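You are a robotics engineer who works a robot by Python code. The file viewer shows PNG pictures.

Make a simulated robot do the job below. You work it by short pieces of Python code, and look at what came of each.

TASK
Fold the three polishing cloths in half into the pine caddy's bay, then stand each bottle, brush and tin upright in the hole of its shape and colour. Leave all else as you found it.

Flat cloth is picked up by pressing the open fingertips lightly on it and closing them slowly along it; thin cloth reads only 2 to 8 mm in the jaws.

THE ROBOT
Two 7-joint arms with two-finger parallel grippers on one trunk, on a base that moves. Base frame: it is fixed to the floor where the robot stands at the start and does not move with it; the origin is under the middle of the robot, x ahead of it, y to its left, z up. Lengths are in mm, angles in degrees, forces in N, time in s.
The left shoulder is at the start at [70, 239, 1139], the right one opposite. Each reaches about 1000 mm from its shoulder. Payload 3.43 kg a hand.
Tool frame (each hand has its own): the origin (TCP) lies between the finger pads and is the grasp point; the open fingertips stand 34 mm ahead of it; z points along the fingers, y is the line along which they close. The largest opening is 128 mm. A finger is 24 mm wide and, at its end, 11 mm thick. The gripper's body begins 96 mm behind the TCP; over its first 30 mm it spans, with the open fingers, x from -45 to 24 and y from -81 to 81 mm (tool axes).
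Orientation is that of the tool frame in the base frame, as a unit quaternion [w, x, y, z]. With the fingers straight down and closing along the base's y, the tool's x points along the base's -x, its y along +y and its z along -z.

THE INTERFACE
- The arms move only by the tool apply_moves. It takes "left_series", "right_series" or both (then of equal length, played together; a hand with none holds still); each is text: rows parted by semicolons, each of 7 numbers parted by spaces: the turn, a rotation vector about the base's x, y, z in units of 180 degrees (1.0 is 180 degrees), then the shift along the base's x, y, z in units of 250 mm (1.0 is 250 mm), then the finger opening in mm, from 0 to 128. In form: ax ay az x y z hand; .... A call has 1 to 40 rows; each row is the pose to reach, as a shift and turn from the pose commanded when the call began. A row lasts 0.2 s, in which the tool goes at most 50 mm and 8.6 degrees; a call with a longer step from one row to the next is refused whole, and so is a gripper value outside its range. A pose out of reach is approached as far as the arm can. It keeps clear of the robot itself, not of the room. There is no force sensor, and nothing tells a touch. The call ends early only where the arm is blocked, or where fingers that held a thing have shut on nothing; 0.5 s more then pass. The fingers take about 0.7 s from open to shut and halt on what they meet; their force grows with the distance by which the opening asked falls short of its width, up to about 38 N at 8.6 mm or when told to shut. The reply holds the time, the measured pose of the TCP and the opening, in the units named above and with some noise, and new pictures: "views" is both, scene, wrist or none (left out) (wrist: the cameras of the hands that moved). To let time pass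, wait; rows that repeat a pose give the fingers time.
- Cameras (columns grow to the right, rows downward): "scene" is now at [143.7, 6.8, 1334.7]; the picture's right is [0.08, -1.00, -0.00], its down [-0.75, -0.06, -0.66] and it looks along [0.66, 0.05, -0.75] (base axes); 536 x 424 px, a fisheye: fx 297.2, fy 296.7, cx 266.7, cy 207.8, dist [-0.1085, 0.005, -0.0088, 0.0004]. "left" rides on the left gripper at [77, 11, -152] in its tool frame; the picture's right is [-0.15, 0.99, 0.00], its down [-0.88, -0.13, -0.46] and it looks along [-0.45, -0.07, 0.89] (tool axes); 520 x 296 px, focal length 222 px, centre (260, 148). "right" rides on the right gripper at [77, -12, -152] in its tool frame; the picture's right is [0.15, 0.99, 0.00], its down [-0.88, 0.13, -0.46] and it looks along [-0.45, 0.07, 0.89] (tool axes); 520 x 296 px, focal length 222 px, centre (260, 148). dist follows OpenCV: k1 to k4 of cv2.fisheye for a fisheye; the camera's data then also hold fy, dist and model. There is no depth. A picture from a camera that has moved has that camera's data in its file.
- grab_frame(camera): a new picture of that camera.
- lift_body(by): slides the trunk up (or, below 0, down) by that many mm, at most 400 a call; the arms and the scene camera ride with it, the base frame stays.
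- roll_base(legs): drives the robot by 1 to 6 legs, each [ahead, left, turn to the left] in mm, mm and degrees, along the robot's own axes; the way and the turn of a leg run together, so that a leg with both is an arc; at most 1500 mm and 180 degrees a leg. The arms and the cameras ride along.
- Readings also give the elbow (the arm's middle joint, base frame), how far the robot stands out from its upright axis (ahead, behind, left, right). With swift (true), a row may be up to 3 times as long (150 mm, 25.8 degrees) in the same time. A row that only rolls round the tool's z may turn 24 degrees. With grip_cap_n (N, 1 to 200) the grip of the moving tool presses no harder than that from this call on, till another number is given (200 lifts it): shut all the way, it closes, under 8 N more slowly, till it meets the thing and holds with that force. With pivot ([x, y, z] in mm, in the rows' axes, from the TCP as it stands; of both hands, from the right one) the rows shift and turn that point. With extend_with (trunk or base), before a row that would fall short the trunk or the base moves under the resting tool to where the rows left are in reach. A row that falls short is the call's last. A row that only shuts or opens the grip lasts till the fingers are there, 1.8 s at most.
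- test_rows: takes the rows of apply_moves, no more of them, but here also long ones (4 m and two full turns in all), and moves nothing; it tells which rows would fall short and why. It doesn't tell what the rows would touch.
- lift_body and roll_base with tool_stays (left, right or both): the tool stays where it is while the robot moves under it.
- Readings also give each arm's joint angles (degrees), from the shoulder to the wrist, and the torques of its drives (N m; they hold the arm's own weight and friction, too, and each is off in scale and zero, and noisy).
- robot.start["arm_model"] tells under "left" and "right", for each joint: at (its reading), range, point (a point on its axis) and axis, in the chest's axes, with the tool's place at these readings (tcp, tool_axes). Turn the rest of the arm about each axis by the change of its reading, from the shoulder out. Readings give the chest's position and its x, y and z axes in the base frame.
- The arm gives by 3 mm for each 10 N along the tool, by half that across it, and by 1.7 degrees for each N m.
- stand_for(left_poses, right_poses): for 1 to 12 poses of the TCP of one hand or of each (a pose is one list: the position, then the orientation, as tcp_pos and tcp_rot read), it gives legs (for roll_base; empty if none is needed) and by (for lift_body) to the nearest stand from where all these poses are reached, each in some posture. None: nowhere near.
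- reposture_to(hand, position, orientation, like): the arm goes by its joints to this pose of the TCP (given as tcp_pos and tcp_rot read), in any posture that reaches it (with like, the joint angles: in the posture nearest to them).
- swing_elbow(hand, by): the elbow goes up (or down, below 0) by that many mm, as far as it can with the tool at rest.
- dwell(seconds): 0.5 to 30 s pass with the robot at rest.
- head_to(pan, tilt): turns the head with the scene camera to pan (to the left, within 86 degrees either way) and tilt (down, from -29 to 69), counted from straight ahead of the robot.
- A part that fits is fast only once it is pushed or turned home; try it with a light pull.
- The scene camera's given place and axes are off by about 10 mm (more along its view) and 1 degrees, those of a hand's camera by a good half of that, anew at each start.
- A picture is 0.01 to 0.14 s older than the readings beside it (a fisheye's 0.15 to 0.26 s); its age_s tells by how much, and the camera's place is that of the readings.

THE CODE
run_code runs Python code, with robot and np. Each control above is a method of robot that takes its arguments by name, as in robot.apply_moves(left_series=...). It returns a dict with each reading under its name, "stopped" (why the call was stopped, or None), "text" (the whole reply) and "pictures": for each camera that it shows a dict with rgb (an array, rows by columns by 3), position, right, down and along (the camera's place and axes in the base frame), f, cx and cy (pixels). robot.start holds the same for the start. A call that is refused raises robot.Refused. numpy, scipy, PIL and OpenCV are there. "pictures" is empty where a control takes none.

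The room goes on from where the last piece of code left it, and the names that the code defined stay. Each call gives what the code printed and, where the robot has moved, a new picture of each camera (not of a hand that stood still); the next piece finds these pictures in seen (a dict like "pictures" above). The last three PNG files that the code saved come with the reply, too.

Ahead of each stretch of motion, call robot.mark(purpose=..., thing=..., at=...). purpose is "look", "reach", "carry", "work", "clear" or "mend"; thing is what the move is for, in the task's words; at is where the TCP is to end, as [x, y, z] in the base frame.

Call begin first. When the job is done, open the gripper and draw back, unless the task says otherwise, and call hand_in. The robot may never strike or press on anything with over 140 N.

Request:
begin()

```text
The code runs in /workdir/runs/start0.
time: 0.0
left_tcp_pos: [685.1, 309.2, 985.2]
left_tcp_rot: [0.001, 0.001, 1.0, 0.0]
left_opening: 128.1
left_joint angles: [97.5, 42.3, -89.0, 82.9, 94.5, -96.4, 40.9]
left_joint torques: [25.15, -1.22, 11.21, -2.02, 0.15, 0.12, 0.22]
left_elbow: [406.0, 503.0, 1183.0]
right_tcp_pos: [475.3, -217.0, 1074.3]
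right_tcp_rot: [0.0, 0.001, 1.0, 0.0]
right_opening: 128.1
right_joint angles: [112.7, 47.4, -89.0, 121.8, -67.6, 96.7, -104.1]
right_joint torques: [27.09, -3.2, 8.75, -2.32, 0.32, 0.01, -0.08]
right_elbow: [359.0, -533.0, 1260.0]
trunk travel left (down, up): [-619.0, 321.0]
robot x, y, heading: [4.7, 2.1, -0.1]
stands out: [740.0, 300.0, 580.0, 600.0]
chest position: [4.8, 0.1, 1138.2]
chest axes: [[1.0, 0.0, -0.0042], [0.0, 1.0, -0.0001], [0.0042, 0.0001, 1.0]]
head pan, tilt: [4.3, 48.5]
at 0 s; pictures: scene, right, left
```

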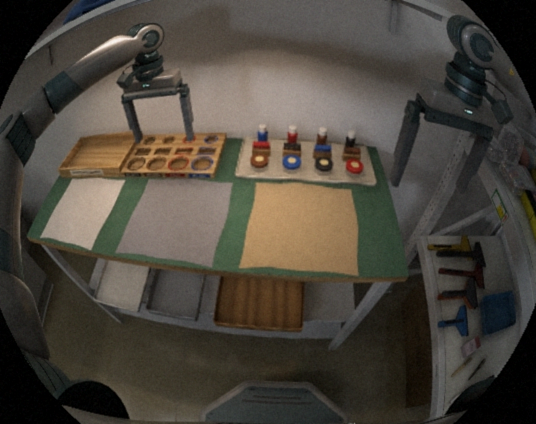

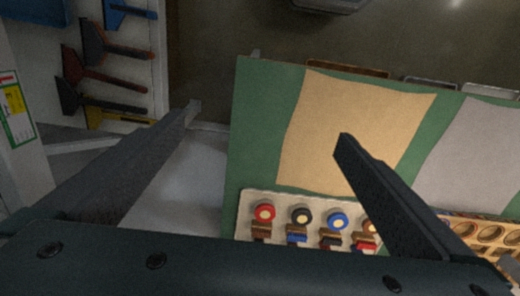

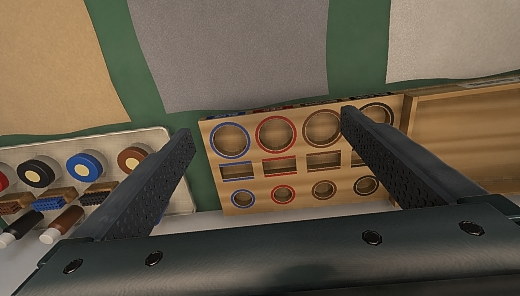

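```python
from PIL import Image
import cv2, json
print(robot.start.keys())
for k,v in robot.start.items():
    if k not in ('pictures','text'): print(k, v)
for c,p in robot.start['pictures'].items():
    print(c, {k:(v if k!='rgb' else v.shape) for k,v in p.items()})
def save(p,name,s=3,box=None):
    im=Image.fromarray(np.asarray(p['rgb'] if isinstance(p,dict) else p).astype(np.uint8))
    if box: im=im.crop(box)
    im=im.resize((int(im.width*s),int(im.height*s)),Image.LANCZOS); im.save(name)
P=robot.start['pictures']
save(P['scene'],'a.png',4,(20,100,420,350))
save(P['left'],'b.png',3)
save(P['right'],'c.png',3)
```

```text
dict_keys(['stopped', 'text', 'time', 'left_tcp_pos', 'left_tcp_rot', 'left_opening', 'left_joint angles', 'left_joint torques', 'left_elbow', 'right_tcp_pos', 'right_tcp_rot', 'right_opening', 'right_joint angles', 'right_joint torques', 'right_elbow', 'trunk travel left (down, up)', 'robot x, y, heading', 'stands out', 'chest position', 'chest axes', 'head pan, tilt', 'pictures', 'arm_model'])
stopped None
time 0.0
left_tcp_pos [685.1, 309.2, 985.2]
left_tcp_rot [0.001, 0.001, 1.0, 0.0]
left_opening 128.1
left_joint angles [97.5, 42.3, -89.0, 82.9, 94.5, -96.4, 40.9]
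left_joint torques [25.15, -1.22, 11.21, -2.02, 0.15, 0.12, 0.22]
left_elbow [406.0, 503.0, 1183.0]
right_tcp_pos [475.3, -217.0, 1074.3]
right_tcp_rot [0.0, 0.001, 1.0, 0.0]
right_opening 128.1
right_joint angles [112.7, 47.4, -89.0, 121.8, -67.6, 96.7, -104.1]
right_joint torques [27.09, -3.2, 8.75, -2.32, 0.32, 0.01, -0.08]
right_elbow [359.0, -533.0, 1260.0]
trunk travel left (down, up) [-619.0, 321.0]
robot x, y, heading [4.7, 2.1, -0.1]
stands out [740.0, 300.0, 580.0, 600.0]
chest position [4.8, 0.1, 1138.2]
chest axes [[1.0, 0.0, -0.0042], [0.0, 1.0, -0.0001], [0.0042, 0.0001, 1.0]]
head pan, tilt [4.3, 48.5]
arm_model {'left': {'at': [97.45, 42.25, -89.03, 82.9, 94.52, -96.41, 40.86], 'range': [[-66.0, 170.0], [-23.0, 147.0], [-147.0, 147.0], [2.0, 144.0], [-164.0, 164.0], [-115.0, 115.0], [-172.0, 172.0]], 'point': [[65.2, 163.2, 0.7], [65.2, 239.3, 0.7], [159.5, 325.7, 13.4], [401.1, 503.2, 46.6], [502.9, 457.8, 62.1], [674.5, 308.8, 89.2], [675.0, 308.8, 34.2]], 'axis': [[0.0, -1.0, -0.0001], [-0.1339, -0.0001, 0.991], [-0.7335, -0.6724, -0.0992], [0.1452, -0.0125, -0.9893], [-0.7496, 0.6512, -0.1182], [-0.6552, -0.7554, -0.007], [-0.0097, -0.0009, 1.0]], 'slides': [False, False, False, False, False, False, False], 'tcp': [676.8, 309.0, -146.8], 'tool_axes': [[-1.0, 0.0013, -0.0097], [0.0013, 1.0, 0.001], [0.0097, 0.0009, -1.0]]}, 'right': {'at': [112.72, 47.4, -88.96, 121.77, -67.65, 96.69, -104.1], 'range': [[-66.0, 170.0], [-23.0, 147.0], [-147.0, 147.0], [2.0, 144.0], [-164.0, 164.0], [-115.0, 115.0], [-172.0, 172.0]], 'point': [[65.2, -163.4, 0.6], [65.2, -239.6, 0.6], [145.3, -334.2, 34.5], [354.1, -532.8, 123.6], [409.0, -437.9, 149.0], [464.4, -217.5, 176.4], [464.8, -217.4, 121.4]], 'axis': [[0.0, -1.0, -0.0001], [0.3901, 0.0001, -0.9208], [0.6233, -0.7361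, 0.264], [-0.4023, -0.0123, 0.9154], [0.242, 0.9629, 0.1193], [-0.9696, 0.2446, -0.0074], [0.0079, 0.0009, -1.0]], 'slides': [False, False, False, False, False, False, False], 'tcp': [466.2, -217.3, -59.6], 'tool_axes': [[-1.0, 0.0011, -0.0079], [0.0011, 1.0, 0.0009], [0.0079, 0.0009, -1.0]]}}
scene {'position': array([ 143.7,    6.8, 1334.7]), 'right': array([ 7.550e-02, -9.971e-01, -2.000e-04]), 'down': array([-0.7497, -0.0566, -0.6593]), 'along': array([ 0.6574,  0.0499, -0.7519]), 'f': 297.2, 'cx': 266.7, 'cy': 207.8, 'fy': 296.7, 'dist': array([-0.1085,  0.005 , -0.0088,  0.0004]), 'model': 'fisheye', 'age_s': 0.237, 'rgb': (424, 536, 3)}
right {'position': array([ 398.2, -228.3, 1227. ]), 'right': array([-1.456e-01,  9.894e-01,  5.000e-04]), 'down': array([0.8804, 0.1293, 0.4562]), 'along': array([ 0.4513,  0.0669, -0.8898]), 'f': 222.0, 'cx': 260.0, 'cy': 148.0, 'age_s': 0.037, 'rgb': (296, 520, 3)}
left {'position': array([ 607.2,  319.7, 1137.3]), 'right': array([1.475e-01, 9.890e-01, 9.000e-04]), 'down': array([ 0.8794, -0.1315,  0.4576]), 'along': array([ 0.4527, -0.0666, -0.8891]), 'f': 222.0, 'cx': 260.0, 'cy': 148.0, 'age_s': 0.039, 'rgb': (296, 520, 3)}
at 0 s; pictures: a.png, b.png, c.png
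```

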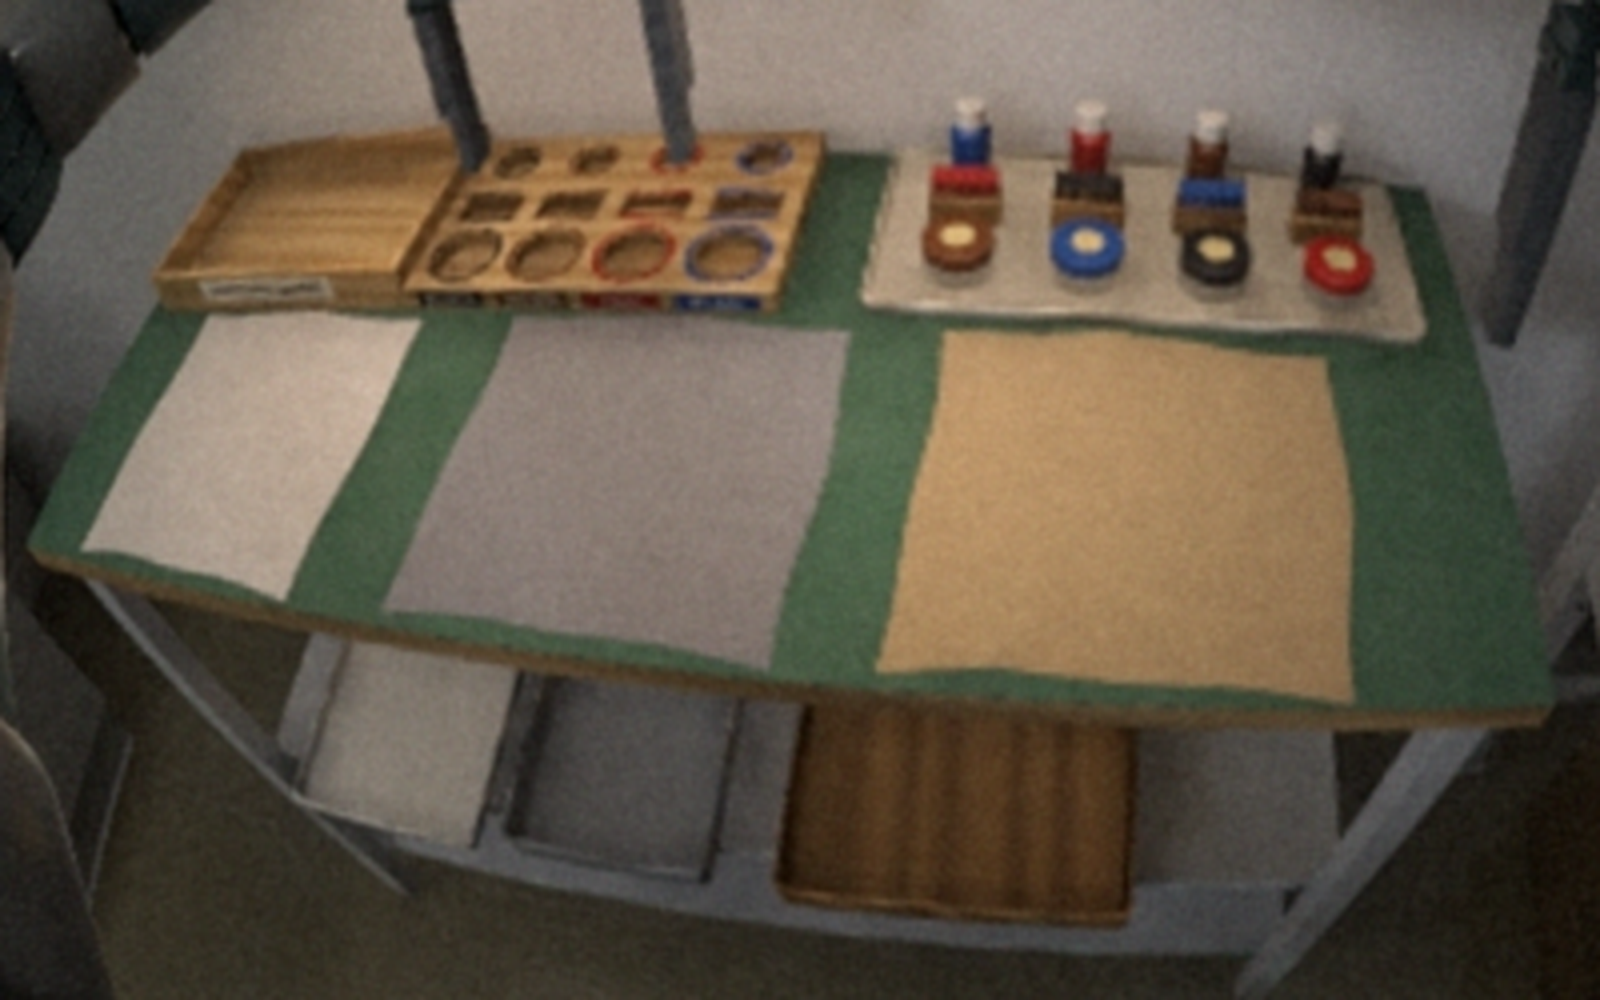

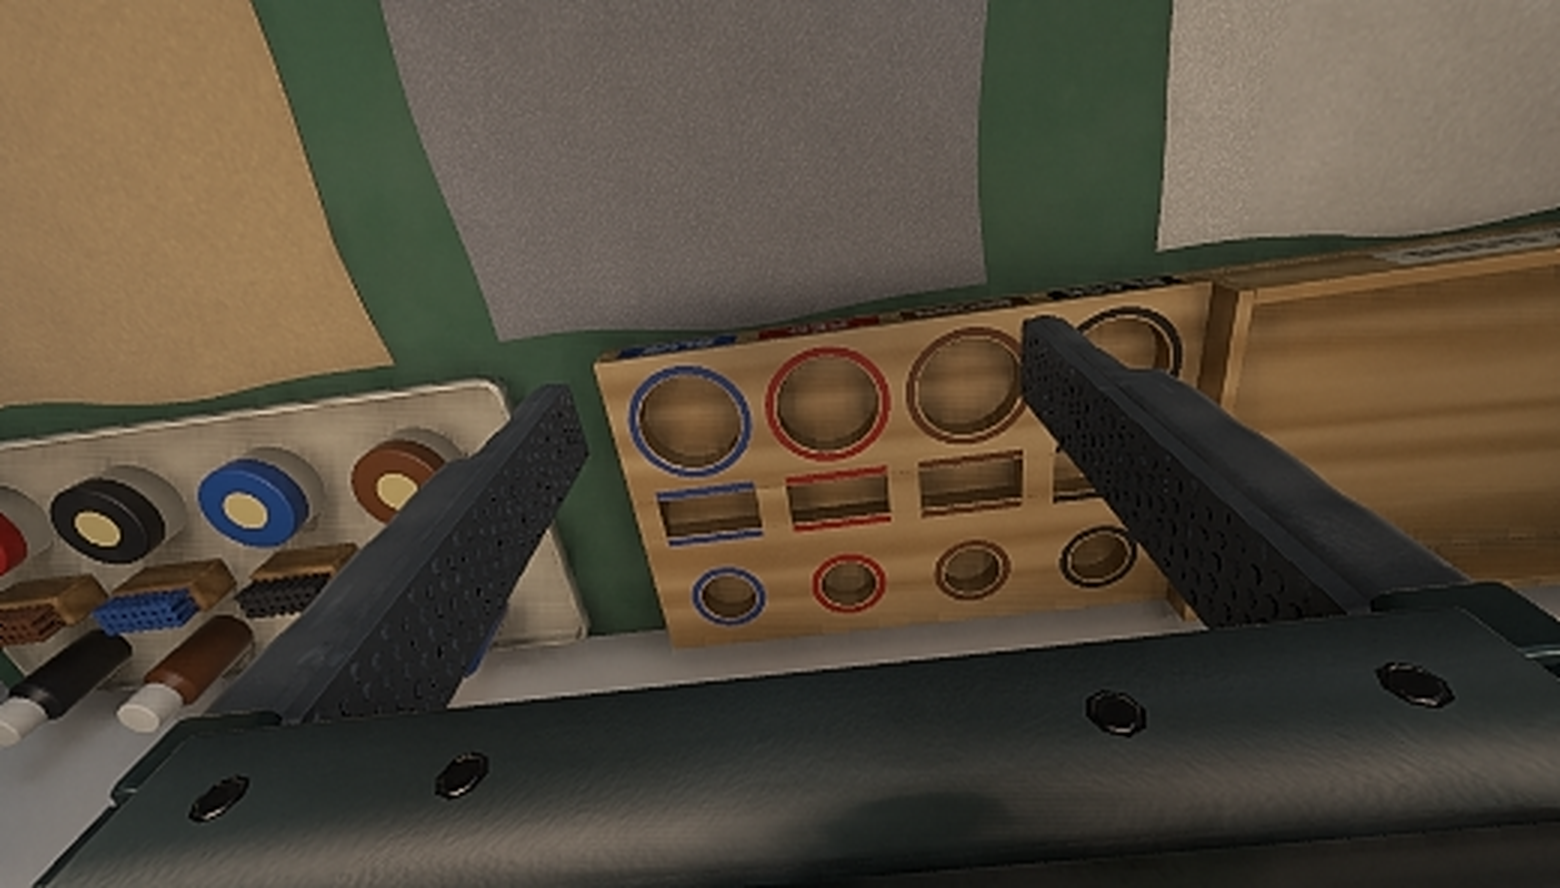

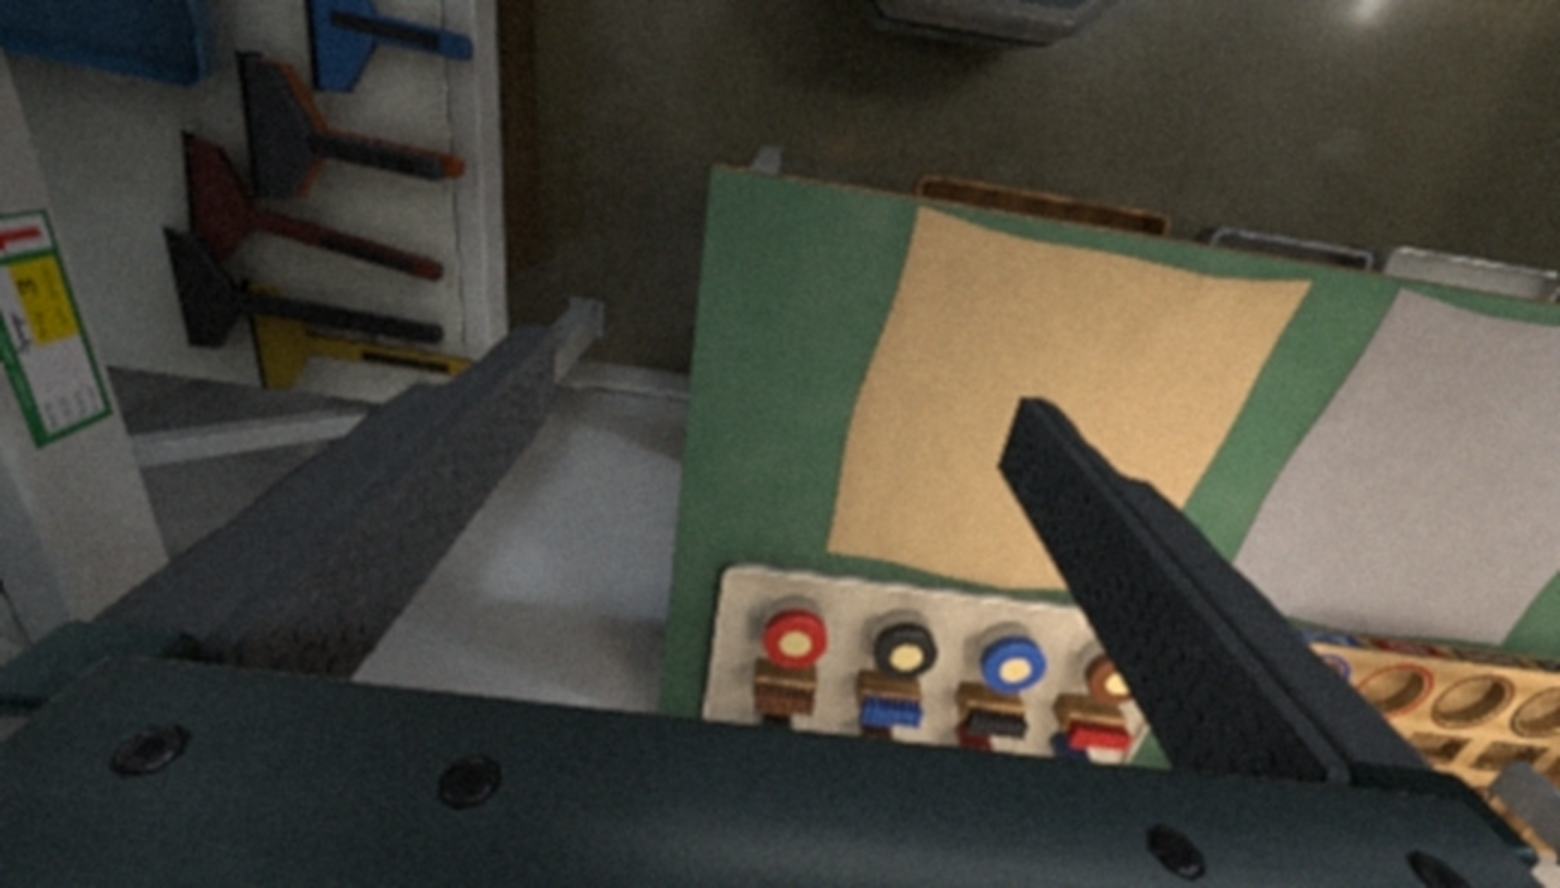

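```python
def ray(p,u,v):
    if p.get('model')=='fisheye':
        K=np.array([[p['f'],0,p['cx']],[0,p['fy'],p['cy']],[0,0,1]],float)
        q=cv2.fisheye.undistortPoints(np.array([[[u,v]]],float),K,np.array(p['dist'],float))[0,0]
        x,y=q
    else:
        x=(u-p['cx'])/p['f']; y=(v-p['cy'])/p['f']
    d=x*np.array(p['right'])+y*np.array(p['down'])+np.array(p['along'])
    return np.array(p['position'],float), d/np.linalg.norm(d)
def proj(p,X):
    X=np.asarray(X,float); D=X-np.array(p['position'])
    x=D@np.array(p['right']); y=D@np.array(p['down']); z=D@np.array(p['along'])
    if p.get('model')=='fisheye':
        r=np.hypot(x,y); th=np.arctan2(r,z); k=p['dist']
        td=th*(1+k[0]*th**2+k[1]*th**4+k[2]*th**6+k[3]*th**8)
        s=td/np.maximum(r,1e-9)
        return np.stack([p['f']*x*s+p['cx'],p['fy']*y*s+p['cy']],-1)
    z=np.maximum(z,1e-3)
    return np.stack([p['f']*x/z+p['cx'],p['f']*y/z+p['cy']],-1)
def onz(p,u,v,z):
    o,d=ray(p,u,v); return o+d*(z-o[2])/d[2]
def tri(obs):
    A=np.zeros((3,3));b=np.zeros(3);R=[]
    for p,u,v in obs:
        o,d=ray(p,u,v); M=np.eye(3)-np.outer(d,d); A+=M;b+=M@o;R.append((o,M))
    X=np.linalg.solve(A,b)
    return X,[round(float(np.linalg.norm(M@(X-o))),1) for o,M in R]
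def grab(cam,n=6):
    fr=[]
    for i in range(n):
        r=robot.grab_frame(camera=cam); p=r['pictures'][cam]; fr.append(p['rgb'].astype(float))
    p=dict(p); p['rgb']=np.mean(fr,0); return p
def ortho(p,z,x0,x1,y0,y1,s=1.0,grid=50,name=None,gain=1.0):
    # picture: up = +x, left = +y
    xs=np.arange(x1,x0,-1/s); ys=np.arange(y1,y0,-1/s)
    XX,YY=np.meshgrid(xs,ys,indexing='ij')
    uv=proj(p,np.stack([XX,YY,np.full_like(XX,z)],-1)).astype(np.float32)
    im=cv2.remap(np.asarray(p['rgb'],np.float32),uv[...,0],uv[...,1],cv2.INTER_CUBIC)
    im=np.clip(im*gain,0,255).astype(np.uint8)
    raw=im.copy()
    if grid:
        ov=im.copy()
        for x in np.arange(np.ceil(x0/grid)*grid,x1,grid):
            r=int(round((x1-x)*s)); cv2.line(ov,(0,r),(im.shape[1],r),(0,255,255),1)
        for y in np.arange(np.ceil(y0/grid)*grid,y1,grid):
            c=int(round((y1-y)*s)); cv2.line(ov,(c,0),(c,im.shape[0]),(0,255,255),1)
        im=cv2.addWeighted(im,0.75,ov,0.25,0)
        for x in np.arange(np.ceil(x0/grid)*grid,x1,grid):
            r=int(round((x1-x)*s)); cv2.putText(im,str(int(x)),(2,r-2),0,0.42,(255,255,0),1)
        for y in np.arange(np.ceil(y0/grid)*grid,y1,grid):
            c=int(round((y1-y)*s)); cv2.putText(im,str(int(y)),(c+2,12),0,0.42,(255,255,0),1)
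    if name: Image.fromarray(im).save(name)
    return raw
S0=grab('scene',12); L0=grab('left',6); R0=grab('right',8)
for p in (S0,L0,R0): print({k:v for k,v in p.items() if k!='rgb'})
def sc(u,v): return (S0,20+(u+.5)/4-.5,100+(v+.5)/4-.5)
def lf(u,v): return (L0,(u+.5)/3-.5,(v+.5)/3-.5)
def rt(u,v): return (R0,(u+.5)/3-.5,(v+.5)/3-.5)
pts={'y far-left':[sc(944,332),lf(394,365)],
'g far-right':[sc(851,332),lf(499,341)],
'g far-left':[sc(512,319),lf(987,283),rt(1502,643)],
'w far-right':[sc(421,320),lf(1157,250)],
'y far-right':[sc(1326,358),rt(828,552)],
'y near-right':[sc(1354,702),rt(920,206)],
'y near-left':[sc(877,671),rt(1311,282)],
'g near-right':[sc(770,668),rt(1402,290)],
'table near right':[sc(1556,703),rt(714,166)],
'tin black top':[sc(1216,248),lf(96,528),rt(908,657)],
'tin blue top':[sc(1086,241),lf(245,510),rt(1016,670)],
'hole blue':[sc(730,253),lf(690,420)],
'hole red':[sc(634,254),lf(828,403),rt(1396,690)],
'hole blue bottle':[sc(765,156),lf(729,595)],
'cap brown':[sc(1213,118),lf(139,717)],
}
for k,o in pts.items():
    X,e=tri(o); print(k,X.round(1),e)
save(S0['rgb']*1.0,'a.png',4,(20,100,420,350))
```

```text
{'position': array([ 143.7,    6.8, 1334.7]), 'right': array([ 7.550e-02, -9.971e-01, -2.000e-04]), 'down': array([-0.7497, -0.0566, -0.6593]), 'along': array([ 0.6574,  0.0499, -0.7519]), 'f': 297.2, 'cx': 266.7, 'cy': 207.8, 'fy': 296.7, 'dist': array([-0.1085,  0.005 , -0.0088,  0.0004]), 'model': 'fisheye', 'age_s': 0.237}
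{'position': array([ 607.2,  319.7, 1137.3]), 'right': array([1.475e-01, 9.890e-01, 9.000e-04]), 'down': array([ 0.8794, -0.1315,  0.4576]), 'along': array([ 0.4527, -0.0666, -0.8891]), 'f': 222.0, 'cx': 260.0, 'cy': 148.0, 'age_s': 0.039}
{'position': array([ 398.2, -228.3, 1227. ]), 'right': array([-1.456e-01,  9.894e-01,  5.000e-04]), 'down': array([0.8804, 0.1293, 0.4562]), 'along': array([ 0.4513,  0.0669, -0.8898]), 'f': 222.0, 'cx': 260.0, 'cy': 148.0, 'age_s': 0.037}
y far-left [708.1  81.7 783.6] [4.0, 4.0]
g far-right [703.6 144.7 783.6] [4.5, 4.5]
g far-left [697.2 401.4 810.8] [16.7, 7.0, 10.8]
w far-right [706.  493.6 784.3] [8.9, 8.9]
y far-right [ 663.  -158.8  841.4] [9.3, 9.3]
y near-right [ 429.9 -149.5  829. ] [10.3, 10.3]
y near-left [437.3  89.  829.3] [10.9, 10.9]
g near-right [433.3 142.8 830.7] [11.4, 11.4]
table near right [ 426.7 -267.4  827.4] [10.2, 10.2]
tin black top [756.3 -85.4 838.8] [13.9, 6.6, 11.7]
tin blue top [757.    1.2 838.5] [13.8, 6.3, 11.7]
hole blue [760.2 242.1 801.1] [6.1, 6.1]
hole red [741.2 315.6 831.7] [17.4, 8.1, 11.1]
hole blue bottle [887.  242.5 797.9] [3.5, 3.5]
cap brown [ 871.  -102.   863.2] [2.1, 2.1]
at 0 s; pictures: a.png
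```

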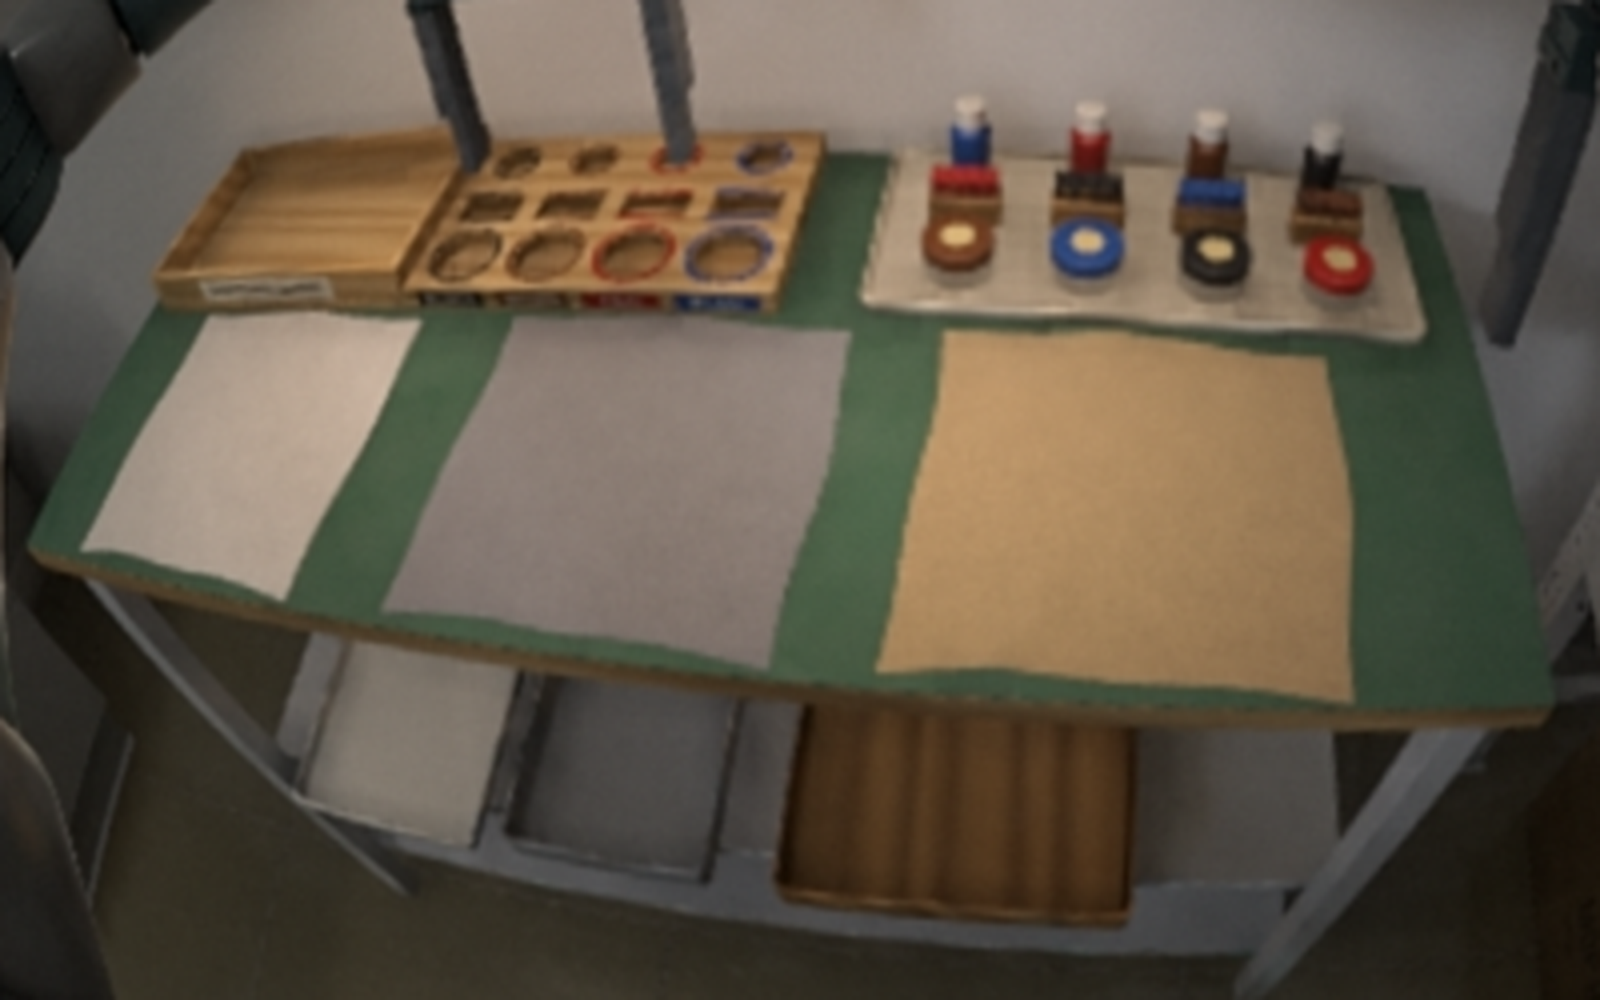

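```python
from scipy.spatial.transform import Rotation as Rot
def qR(q): return Rot.from_quat([q[1],q[2],q[3],q[0]]).as_matrix()
def tipcorners(pos,q,op):
    R=qR(q); out=[]
    for s in (-1,1):
        for x in (-12,12):
            for y in (op/2,op/2+11):
                out.append(np.array(pos)+R@np.array([x,s*y,34]))
    return np.array(out)
def crop_marks(p,box,s,marks,gain=1.0):
    im=Image.fromarray(np.clip(p['rgb']*gain,0,255).astype(np.uint8)).crop(box)
    im=np.array(im.resize((im.width*s,im.height*s),Image.BICUBIC))
    for u,v in marks:
        cv2.circle(im,(int(round((u-box[0]+.5)*s-.5)),int(round((v-box[1]+.5)*s-.5))),3,(255,0,255),-1)
    return im
st=robot.start
TL=tipcorners(st['left_tcp_pos'],st['left_tcp_rot'],128); TR=tipcorners(st['right_tcp_pos'],st['right_tcp_rot'],128)
a=crop_marks(S0,(115,100,215,160),8,proj(S0,TL),1.5); b=crop_marks(S0,(380,150,480,210),8,proj(S0,TR),2)
Image.fromarray(np.hstack([a,b])).save('a.png')
a=crop_marks(L0,(160,95,220,165),12,proj(L0,TL),2); b=crop_marks(L0,(320,95,380,165),12,proj(L0,TL),2)
Image.fromarray(np.hstack([a,b])).save('b.png')
a=crop_marks(R0,(160,95,220,165),12,proj(R0,TR),2); b=crop_marks(R0,(320,95,380,165),12,proj(R0,TR),2)
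Image.fromarray(np.hstack([a,b])).save('c.png')
```

```text
at 0 s; pictures: a.png, b.png, c.png
```

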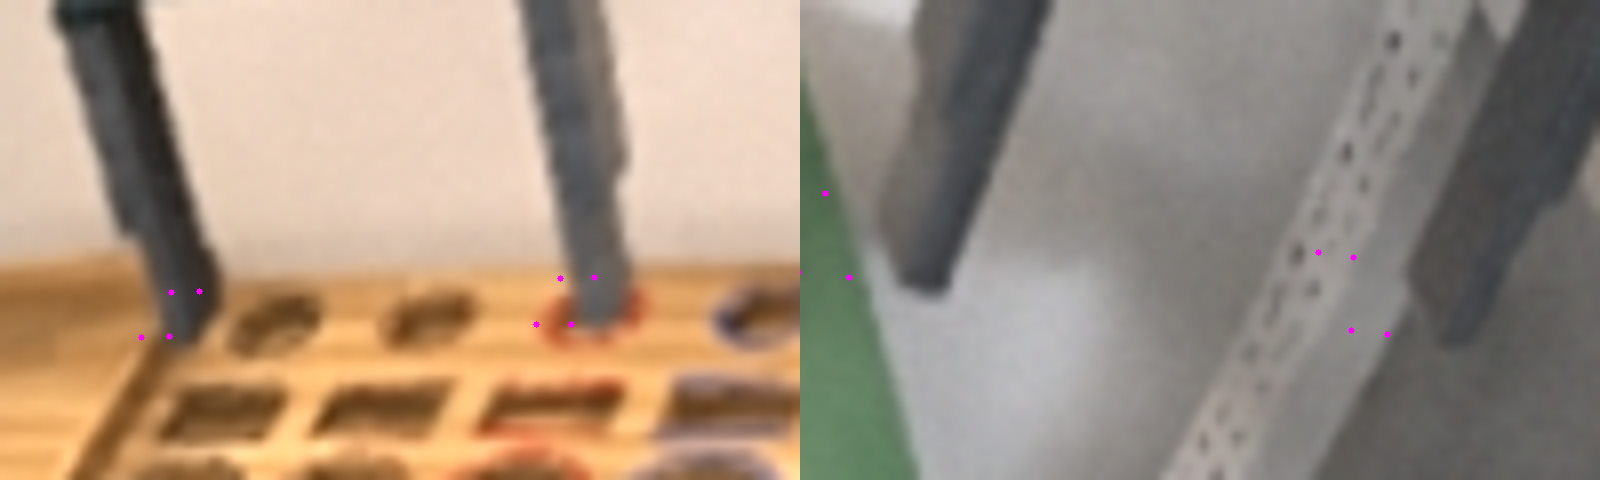

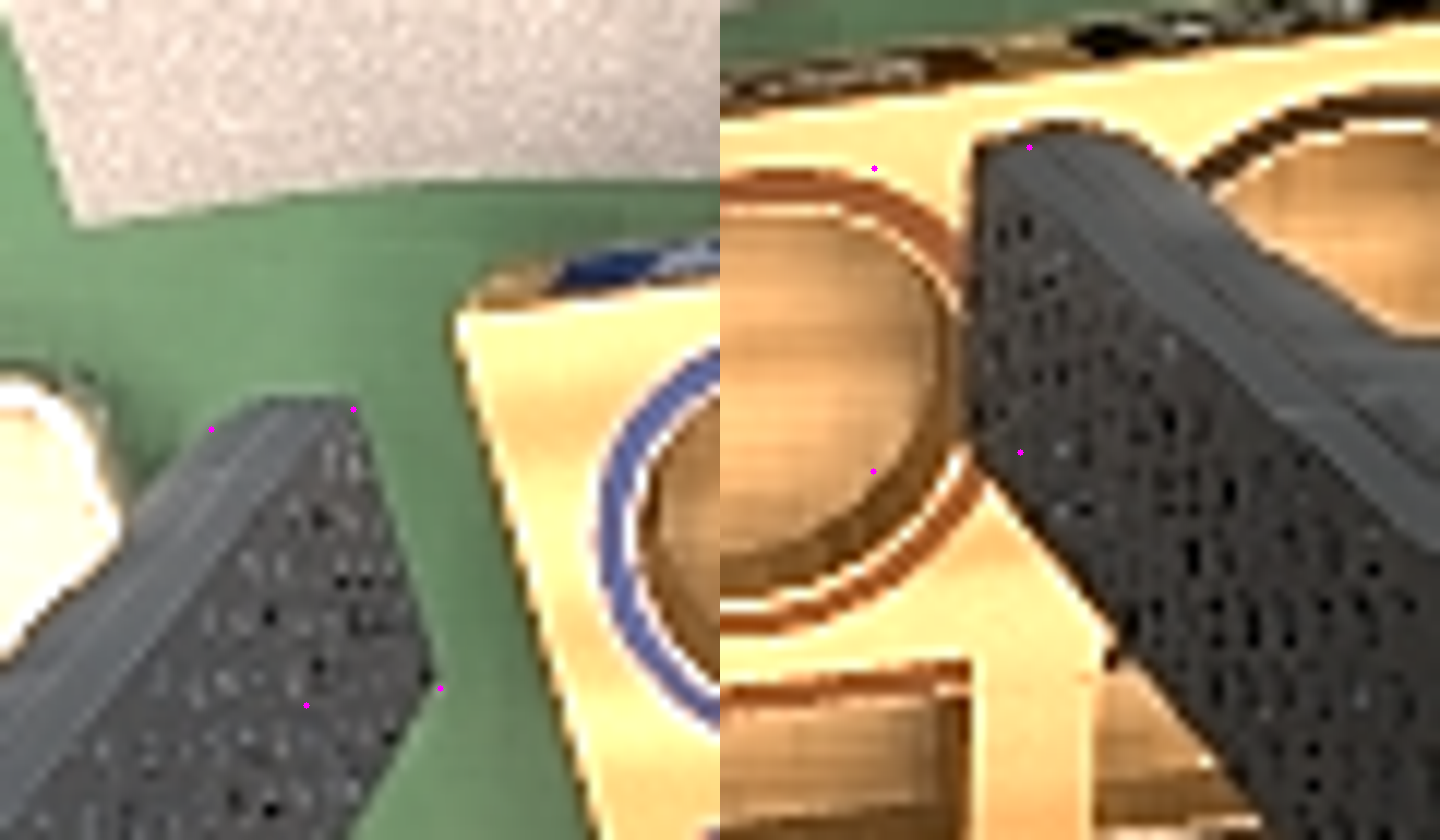

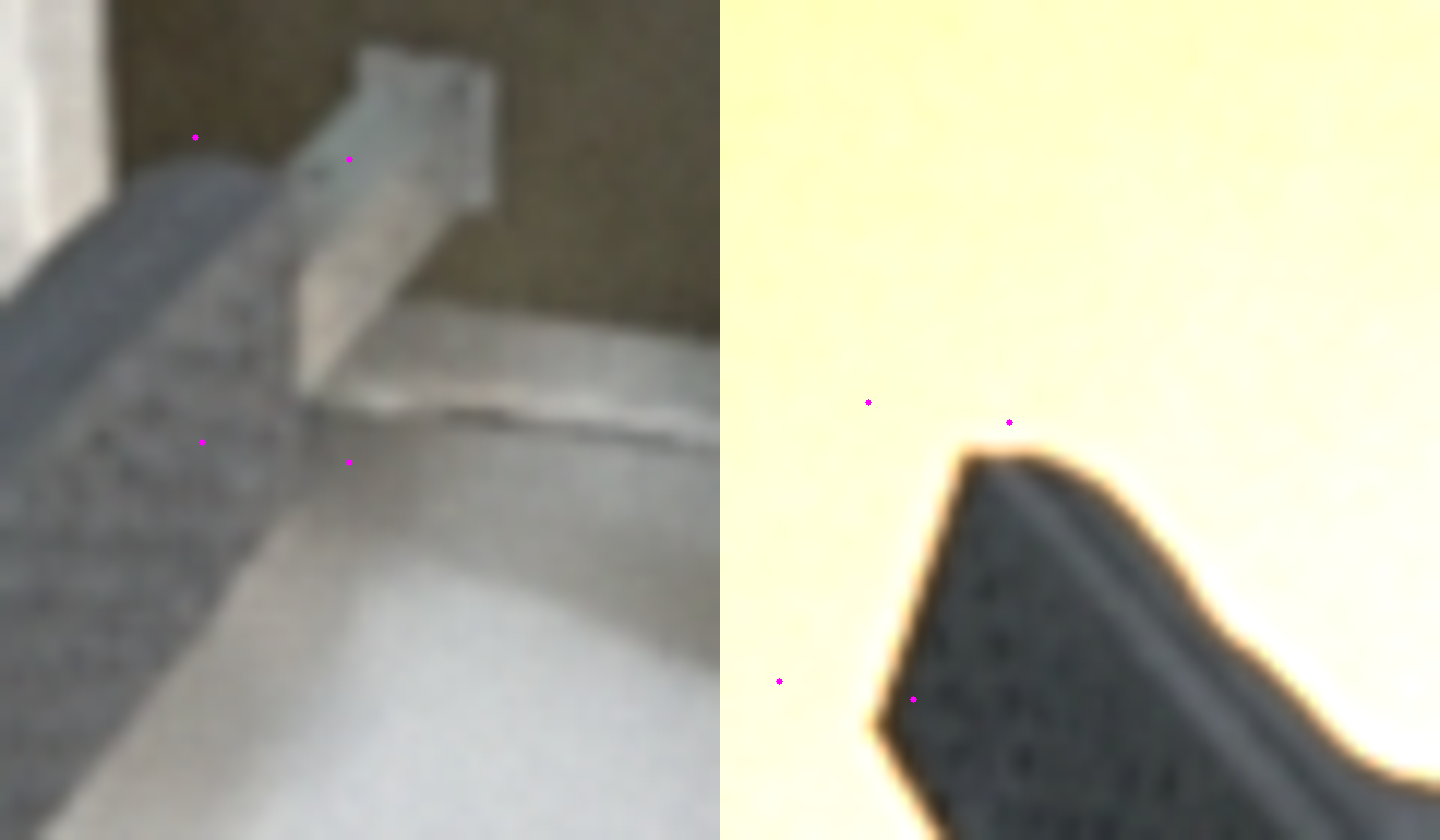

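```python
from scipy.optimize import least_squares
CORR={'scene':np.zeros(6),'left':np.zeros(6),'right':np.zeros(6)}
def corr(p,c=None):
    # correction in the camera's own axes: 3 shifts (mm), 3 turns (deg)
    if c is None: c=CORR[p['cam']]
    A=np.stack([p['right'],p['down'],p['along']],1).astype(float)
    U,_,Vt=np.linalg.svd(A); A=U@Vt
    B=A@Rot.from_rotvec(np.radians(c[3:6])).as_matrix()
    q=dict(p); q['position']=np.array(p['position'])+A@c[:3]; q['right'],q['down'],q['along']=B.T
    return q
S0['cam']='scene';L0['cam']='left';R0['cam']='right'
def cp(p,box,s,u,v,off=0): return (p,box[0]+(u-off+.5)/s-.5,box[1]+(v+.5)/s-.5)
# finger tip observations: (obs, hand pose, x, side, extra y)
LP=(np.array(st['left_tcp_pos']),qR(st['left_tcp_rot'])); RP=(np.array(st['right_tcp_pos']),qR(st['right_tcp_rot']))
tips=[(cp(L0,(160,95),12,354,400),LP,12,-1,0),(cp(L0,(160,95),12,440,690),LP,-12,-1,0),
(cp(L0,(320,95),12,978,147,720),LP,12,1,0),(cp(L0,(320,95),12,968,450,720),LP,-12,1,0),
(cp(R0,(160,95),12,292,175),RP,12,-1,0),(cp(R0,(160,95),12,300,490),RP,-12,-1,0),
(cp(R0,(320,95),12,963,453,720),RP,12,1,0),(cp(R0,(320,95),12,873,725,720),RP,-12,1,0),
(cp(S0,(115,100),8,195,342),LP,12,1,0),(cp(S0,(115,100),8,578,331),LP,12,-1,0),
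(cp(S0,(380,150),8,948,295,800),RP,12,1,0),(cp(S0,(380,150),8,1438,348,800),RP,12,-1,0)]
plane=['y far-left','g far-right','g far-left','w far-right','y far-right','y near-right','y near-left','g near-right','table near right']
def BA(pts,plane,tips,verbose=True,tipw=1.0):
    names=list(pts); X0=np.array([tri([(corr(p),u,v) for p,u,v in pts[k]])[0] for k in names])
    cams=['scene','left','right']
    def res(x,det=False):
        C={c:x[6*i:6*i+6] for i,c in enumerate(cams)}; zt,gap,tz=x[18:21]; X=x[21:].reshape(-1,3)
        r=[]; cache={}
        def cc(p):
            if id(p) not in cache: cache[id(p)]=corr(p,C[p['cam']])
            return cache[id(p)]
        for k,Xi in zip(names,X):
            e=[proj(cc(p),Xi)-[u,v] for p,u,v in pts[k]]
            if det: print(k,Xi.round(1),np.round(e,1).tolist())
            r+=list(np.ravel(e)/0.5)
            if k in plane: r.append((Xi[2]-zt)/0.7)
        for (p,u,v),(o,R),xx,sd,ey in tips:
            e=proj(cc(p),o+R@np.array([xx,sd*(64+gap+ey),34+tz]))-[u,v]
            if det: print('tip',p['cam'],e.round(1))
            r+=list(e/0.8*tipw)
        for c in cams:
            s=1 if c=='scene' else .6
            r+=list(C[c]/(s*np.array([7,7,12,.7,.7,.7])))
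        r+=[gap/4,tz/1.5]
        return np.array(r)
    x0=np.concatenate([CORR[c] for c in cams]+[[800,0,0],X0.ravel()])
    o=least_squares(res,x0,loss='soft_l1',f_scale=2)
    cov=np.linalg.inv(o.jac.T@o.jac); sd=np.sqrt(np.diag(cov))
    if verbose: res(o.x,True)
    for i,c in enumerate(cams): print(c,o.x[6*i:6*i+6].round(2),sd[6*i:6*i+6].round(2))
    print('zt,gap,tz',o.x[18:21].round(2),sd[18:21].round(2),'cost',o.cost)
    return {c:o.x[6*i:6*i+6] for i,c in enumerate(cams)},o.x[18],dict(zip(names,o.x[21:].reshape(-1,3)))
C,zt,XX=BA(pts,plane,tips)
```

```text
y far-left [702.2  95.6 800.9] [[0.1, -0.4], [0.0, -0.2]]
g far-right [697.6 155.2 801.1] [[0.3, -0.1], [0.1, -0.1]]
g far-left [703.5 405.2 800.8] [[0.4, -0.4], [0.1, -0.3], [0.0, 0.1]]
w far-right [699.6 486.6 801. ] [[-0.1, 0.0], [-0.0, 0.0]]
y far-right [ 695.4 -152.9  801.1] [[-0.2, -0.1], [-0.2, -0.1]]
y near-right [ 442.3 -142.5  801. ] [[0.0, 0.1], [-0.0, 0.1]]
y near-left [450.8 106.2 800.9] [[0.1, -0.1], [0.1, -0.0]]
g near-right [447.1 163.1 801.1] [[-0.3, -0.1], [-0.2, -0.2]]
table near right [ 438.3 -264.9  801.1] [[-0.1, 0.3], [-0.1, 0.2]]
tin black top [759.2 -80.4 833.9] [[0.2, 0.1], [0.0, 0.2], [0.2, -0.2]]
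tin blue top [759.9   5.4 833.6] [[0.5, -0.1], [0.1, 0.1], [0.3, -0.2]]
hole blue [747.4 247.7 822. ] [[-0.5, 0.4], [-0.2, 0.3]]
hole red [747.  319.3 822.7] [[-0.5, -0.1], [-0.1, -0.2], [-0.3, 0.4]]
hole blue bottle [862.3 247.3 822.6] [[-0.1, 0.2], [-0.1, 0.1]]
cap brown [859.  -81.4 873.3] [[-0.0, 0.0], [-0.0, 0.0]]
tip left [-0.1 -0.4]
tip left [ 0.3 -0.5]
tip left [-0.2  0. ]
tip left [0. 1.]
tip right [ 0.2 -0.2]
tip right [-0.2  0.4]
tip right [ 0.5 -1.1]
tip right [-0.3  0.8]
tip scene [0.1 0.8]
tip scene [0.6 0.5]
tip scene [-0.4 -0.1]
tip scene [ 0.3 -0.5]
scene [-15.83  -6.52  11.53  -0.07  -0.2    0.46] [3.36 2.75 2.05 0.26 0.26 0.15]
left [-3.04  0.49  6.15 -0.04 -0.1  -0.23] [1.19 1.38 2.11 0.34 0.3  0.18]
right [ 0.19 -2.81 12.13  0.12 -0.51 -0.11] [0.71 1.11 2.16 0.23 0.16 0.15]
zt,gap,tz [ 8.0101e+02  1.3100e+00 -6.6000e-01] [2.37 0.58 1.48] cost 16.493748155344523
at 0 s; pictures: none, as the robot has not moved
```

```python
CORR.update(C); ZT=801
o1=ortho(corr(S0),ZT,400,950,-300,850,1.35,name='a.png',gain=1.4)
o2=ortho(corr(L0),822,640,940,150,850,2.2,name='b.png',gain=1.4)
def scz(u,v,z): return onz(corr(S0),*sc(u,v)[1:],z).round(1)
def lfz(u,v,z): return onz(corr(L0),*lf(u,v)[1:],z).round(1)
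for k,(u,v) in dict(w_nl=(82,550),w_nr=(287,600),w_fl=(207,317),w_fr=(421,320),g_nl=(382,610),g_nr=(770,668),tab_nl=(29,543),tab_fr=(1424,188),cad_nl=(162,305),cad_nr=(775,310)).items(): print(k,scz(u,v,ZT))
for z in (820,830,840):
  print(z,[scz(u,v,z) for u,v in [(156,272),(246,151),(447,128),(403,270)]], lfz(1240,289,z),lfz(1185,620,z))
save(np.clip(S0['rgb']*1.4,0,255),'c.png',9,(55,125,230,185))
```

```text
w_nl [453.7 739.1 801. ]
w_nr [448.5 490.6 801. ]
w_fl [704.3 735.4 801. ]
w_fr [699.7 486.4 801. ]
g_nl [453.  411.3 801. ]
g_nr [446.9 162.5 801. ]
tab_nl [447.8 827.2 801. ]
tab_fr [ 897.7 -266.6  801. ]
cad_nl [721.2 816.7 801. ]
cad_nr [715.7 210.6 801. ]
820 [array([745.9, 834.1, 820. ]), array([926.5, 829.1, 820. ]), array([927.5, 564.5, 820. ]), array([734.7, 513.6, 820. ])] [718.4 517.4 820. ] [922.8 518.1 820. ]
830 [array([734.3, 818.3, 830. ]), array([911.4, 813.3, 830. ]), array([912.3, 553.9, 830. ]), array([723.4, 504. , 830. ])] [714.9 510.9 830. ] [912.8 511.7 830. ]
840 [array([722.7, 802.4, 840. ]), array([896.3, 797.5, 840. ]), array([897.2, 543.3, 840. ]), array([712. , 494.4, 840. ])] [711.4 504.5 840. ] [902.8 505.2 840. ]
at 0 s; pictures: a.png, b.png, c.png
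```

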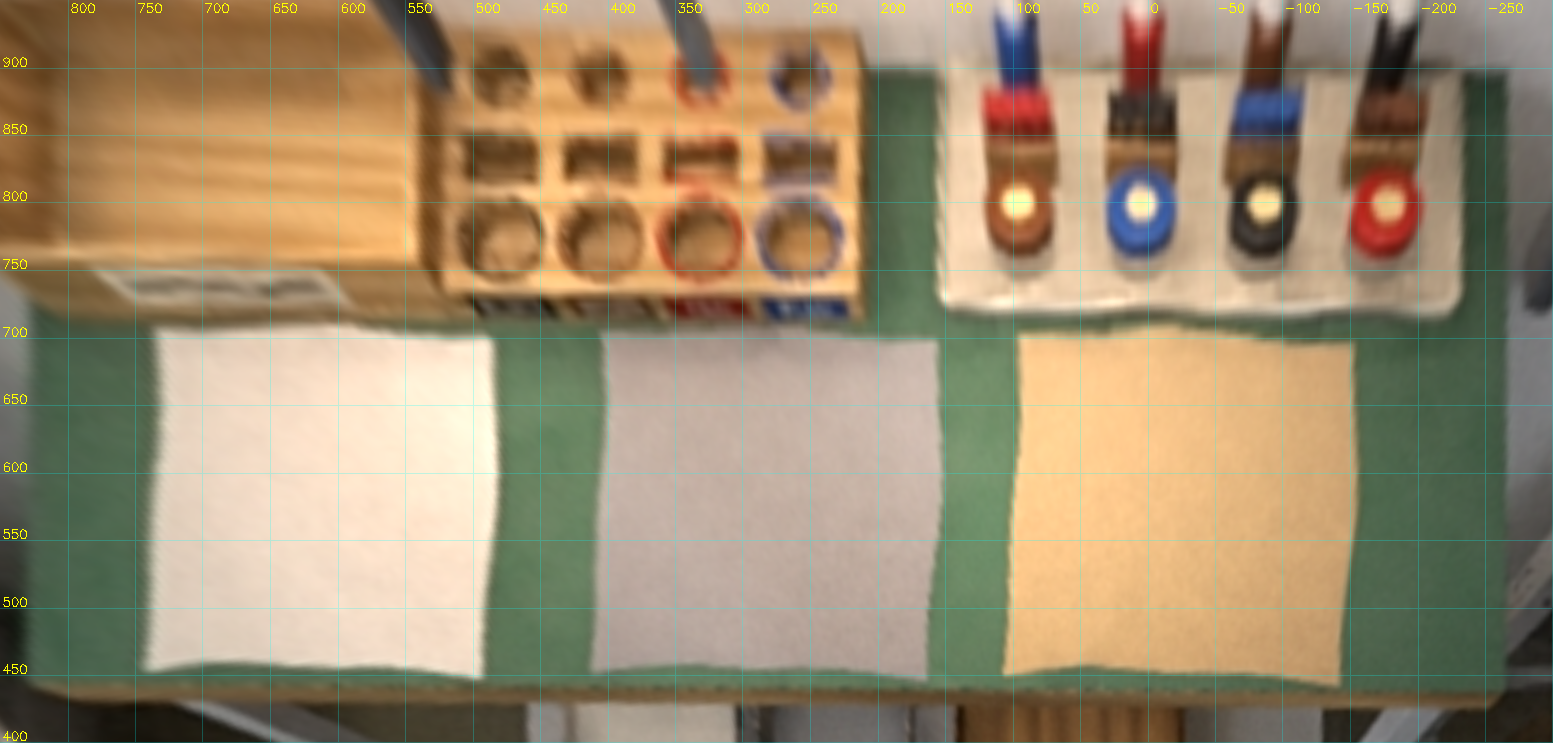

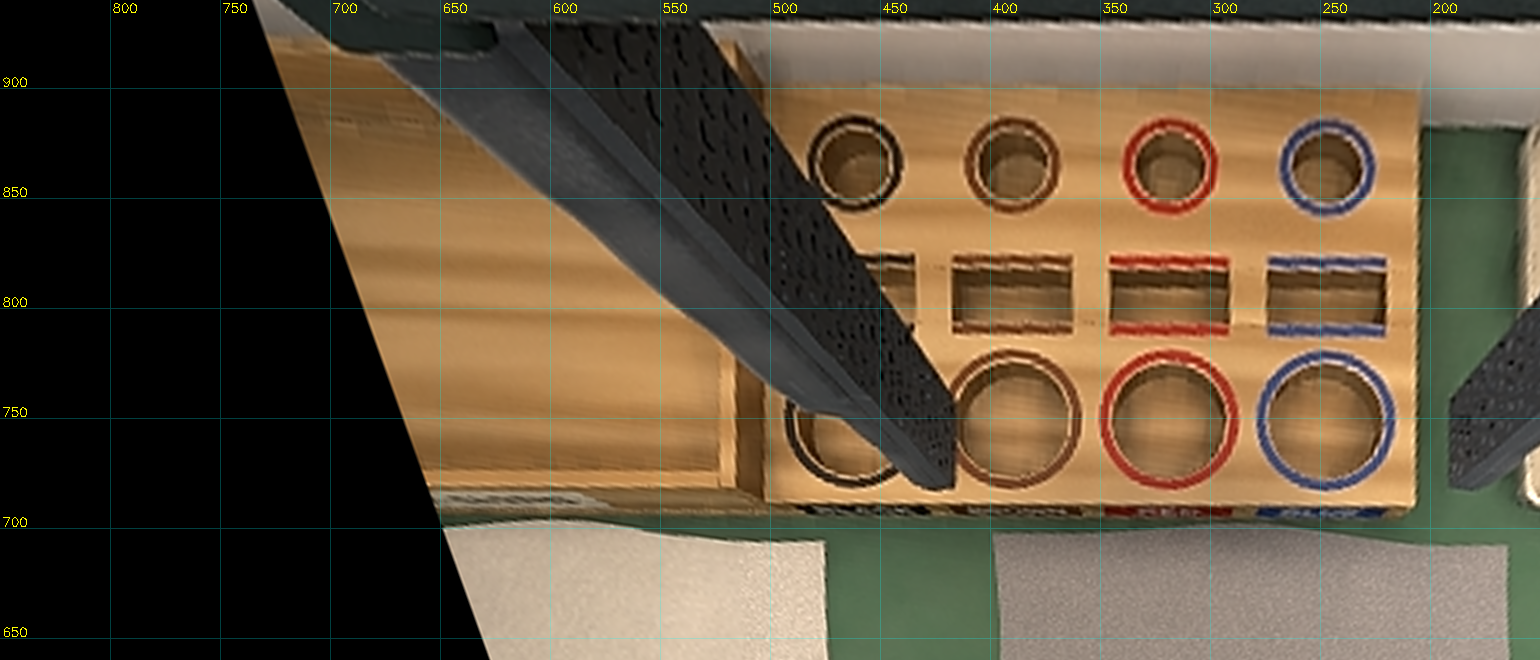

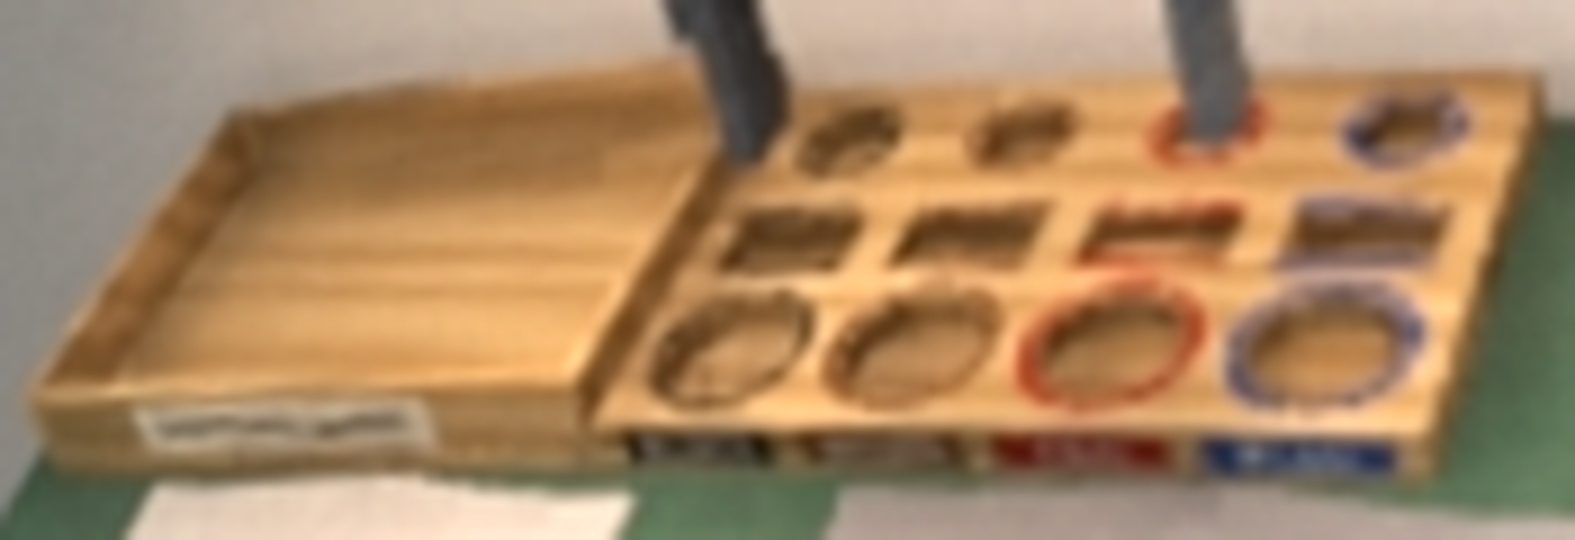

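```python
save(np.clip(255*(S0['rgb']/255)**0.55,0,255),'a.png',2.6)
save(np.clip(255*(R0['rgb']/255)**0.6,0,255),'b.png',3)
def R2q(R):
    x,y,z,w=Rot.from_matrix(R).as_quat(); return [w,x,y,z]
DOWN=np.diag([-1.,1,-1])
def Rz(a): return Rot.from_euler('z',a,degrees=True).as_matrix()
def Ry(a): return Rot.from_euler('y',a,degrees=True).as_matrix()
def Rx(a): return Rot.from_euler('x',a,degrees=True).as_matrix()
def pose(p,R): return [float(x) for x in p]+[float(x) for x in R2q(R)]
RL=Rz(-90)@DOWN; RR=Rz(90)@DOWN
print(RL.round(2),RR.round(2))
def sf(l=None,r=None):
    kw={}
    if l: kw['left_poses']=l
    if r: kw['right_poses']=r
    x=robot.stand_for(**kw); print(x['text'] if x else x)
sf([pose([575,75,835],RL)],[pose([575,-120,835],RR)])
sf([pose([870,750,970],RL),pose([745,750,845],RL)],[pose([870,555,970],RR),pose([745,555,845],RR)])
sf([pose([870,750,970],RL),pose([745,750,845],RL),pose([575,385,835],RL)],[pose([870,555,970],RR),pose([745,555,845],RR),pose([575,185,835],RR)])
sf([pose([870,750,970],RL),pose([745,750,845],RL),pose([575,75,835],RL)],[pose([870,555,970],RR),pose([745,555,845],RR),pose([575,-120,835],RR)])
sf(None,[pose([860,-167,880],DOWN),pose([862,462,880],DOWN)])
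sf([pose([860,-167,880],DOWN),pose([862,462,880],DOWN)])
```

```text
[[-0.  1.  0.]
 [ 1.  0.  0.]
 [ 0.  0. -1.]] [[-0. -1.  0.]
 [-1.  0.  0.]
 [ 0.  0. -1.]]
legs: []
by: 0.0
legs: [[150.0, 600.0, 0.0]]
by: 0.0
legs: [[150.0, 600.0, 0.0]]
by: 100.0
legs: None
by: None
legs: [[150.0, 300.0, 0.0], [0.0, 0.0, 30.0]]
by: 0.0
legs: [[150.0, 0.0, 0.0], [0.0, 0.0, -30.0]]
by: 0.0
at 0 s; pictures: scene, a.png, b.png
```

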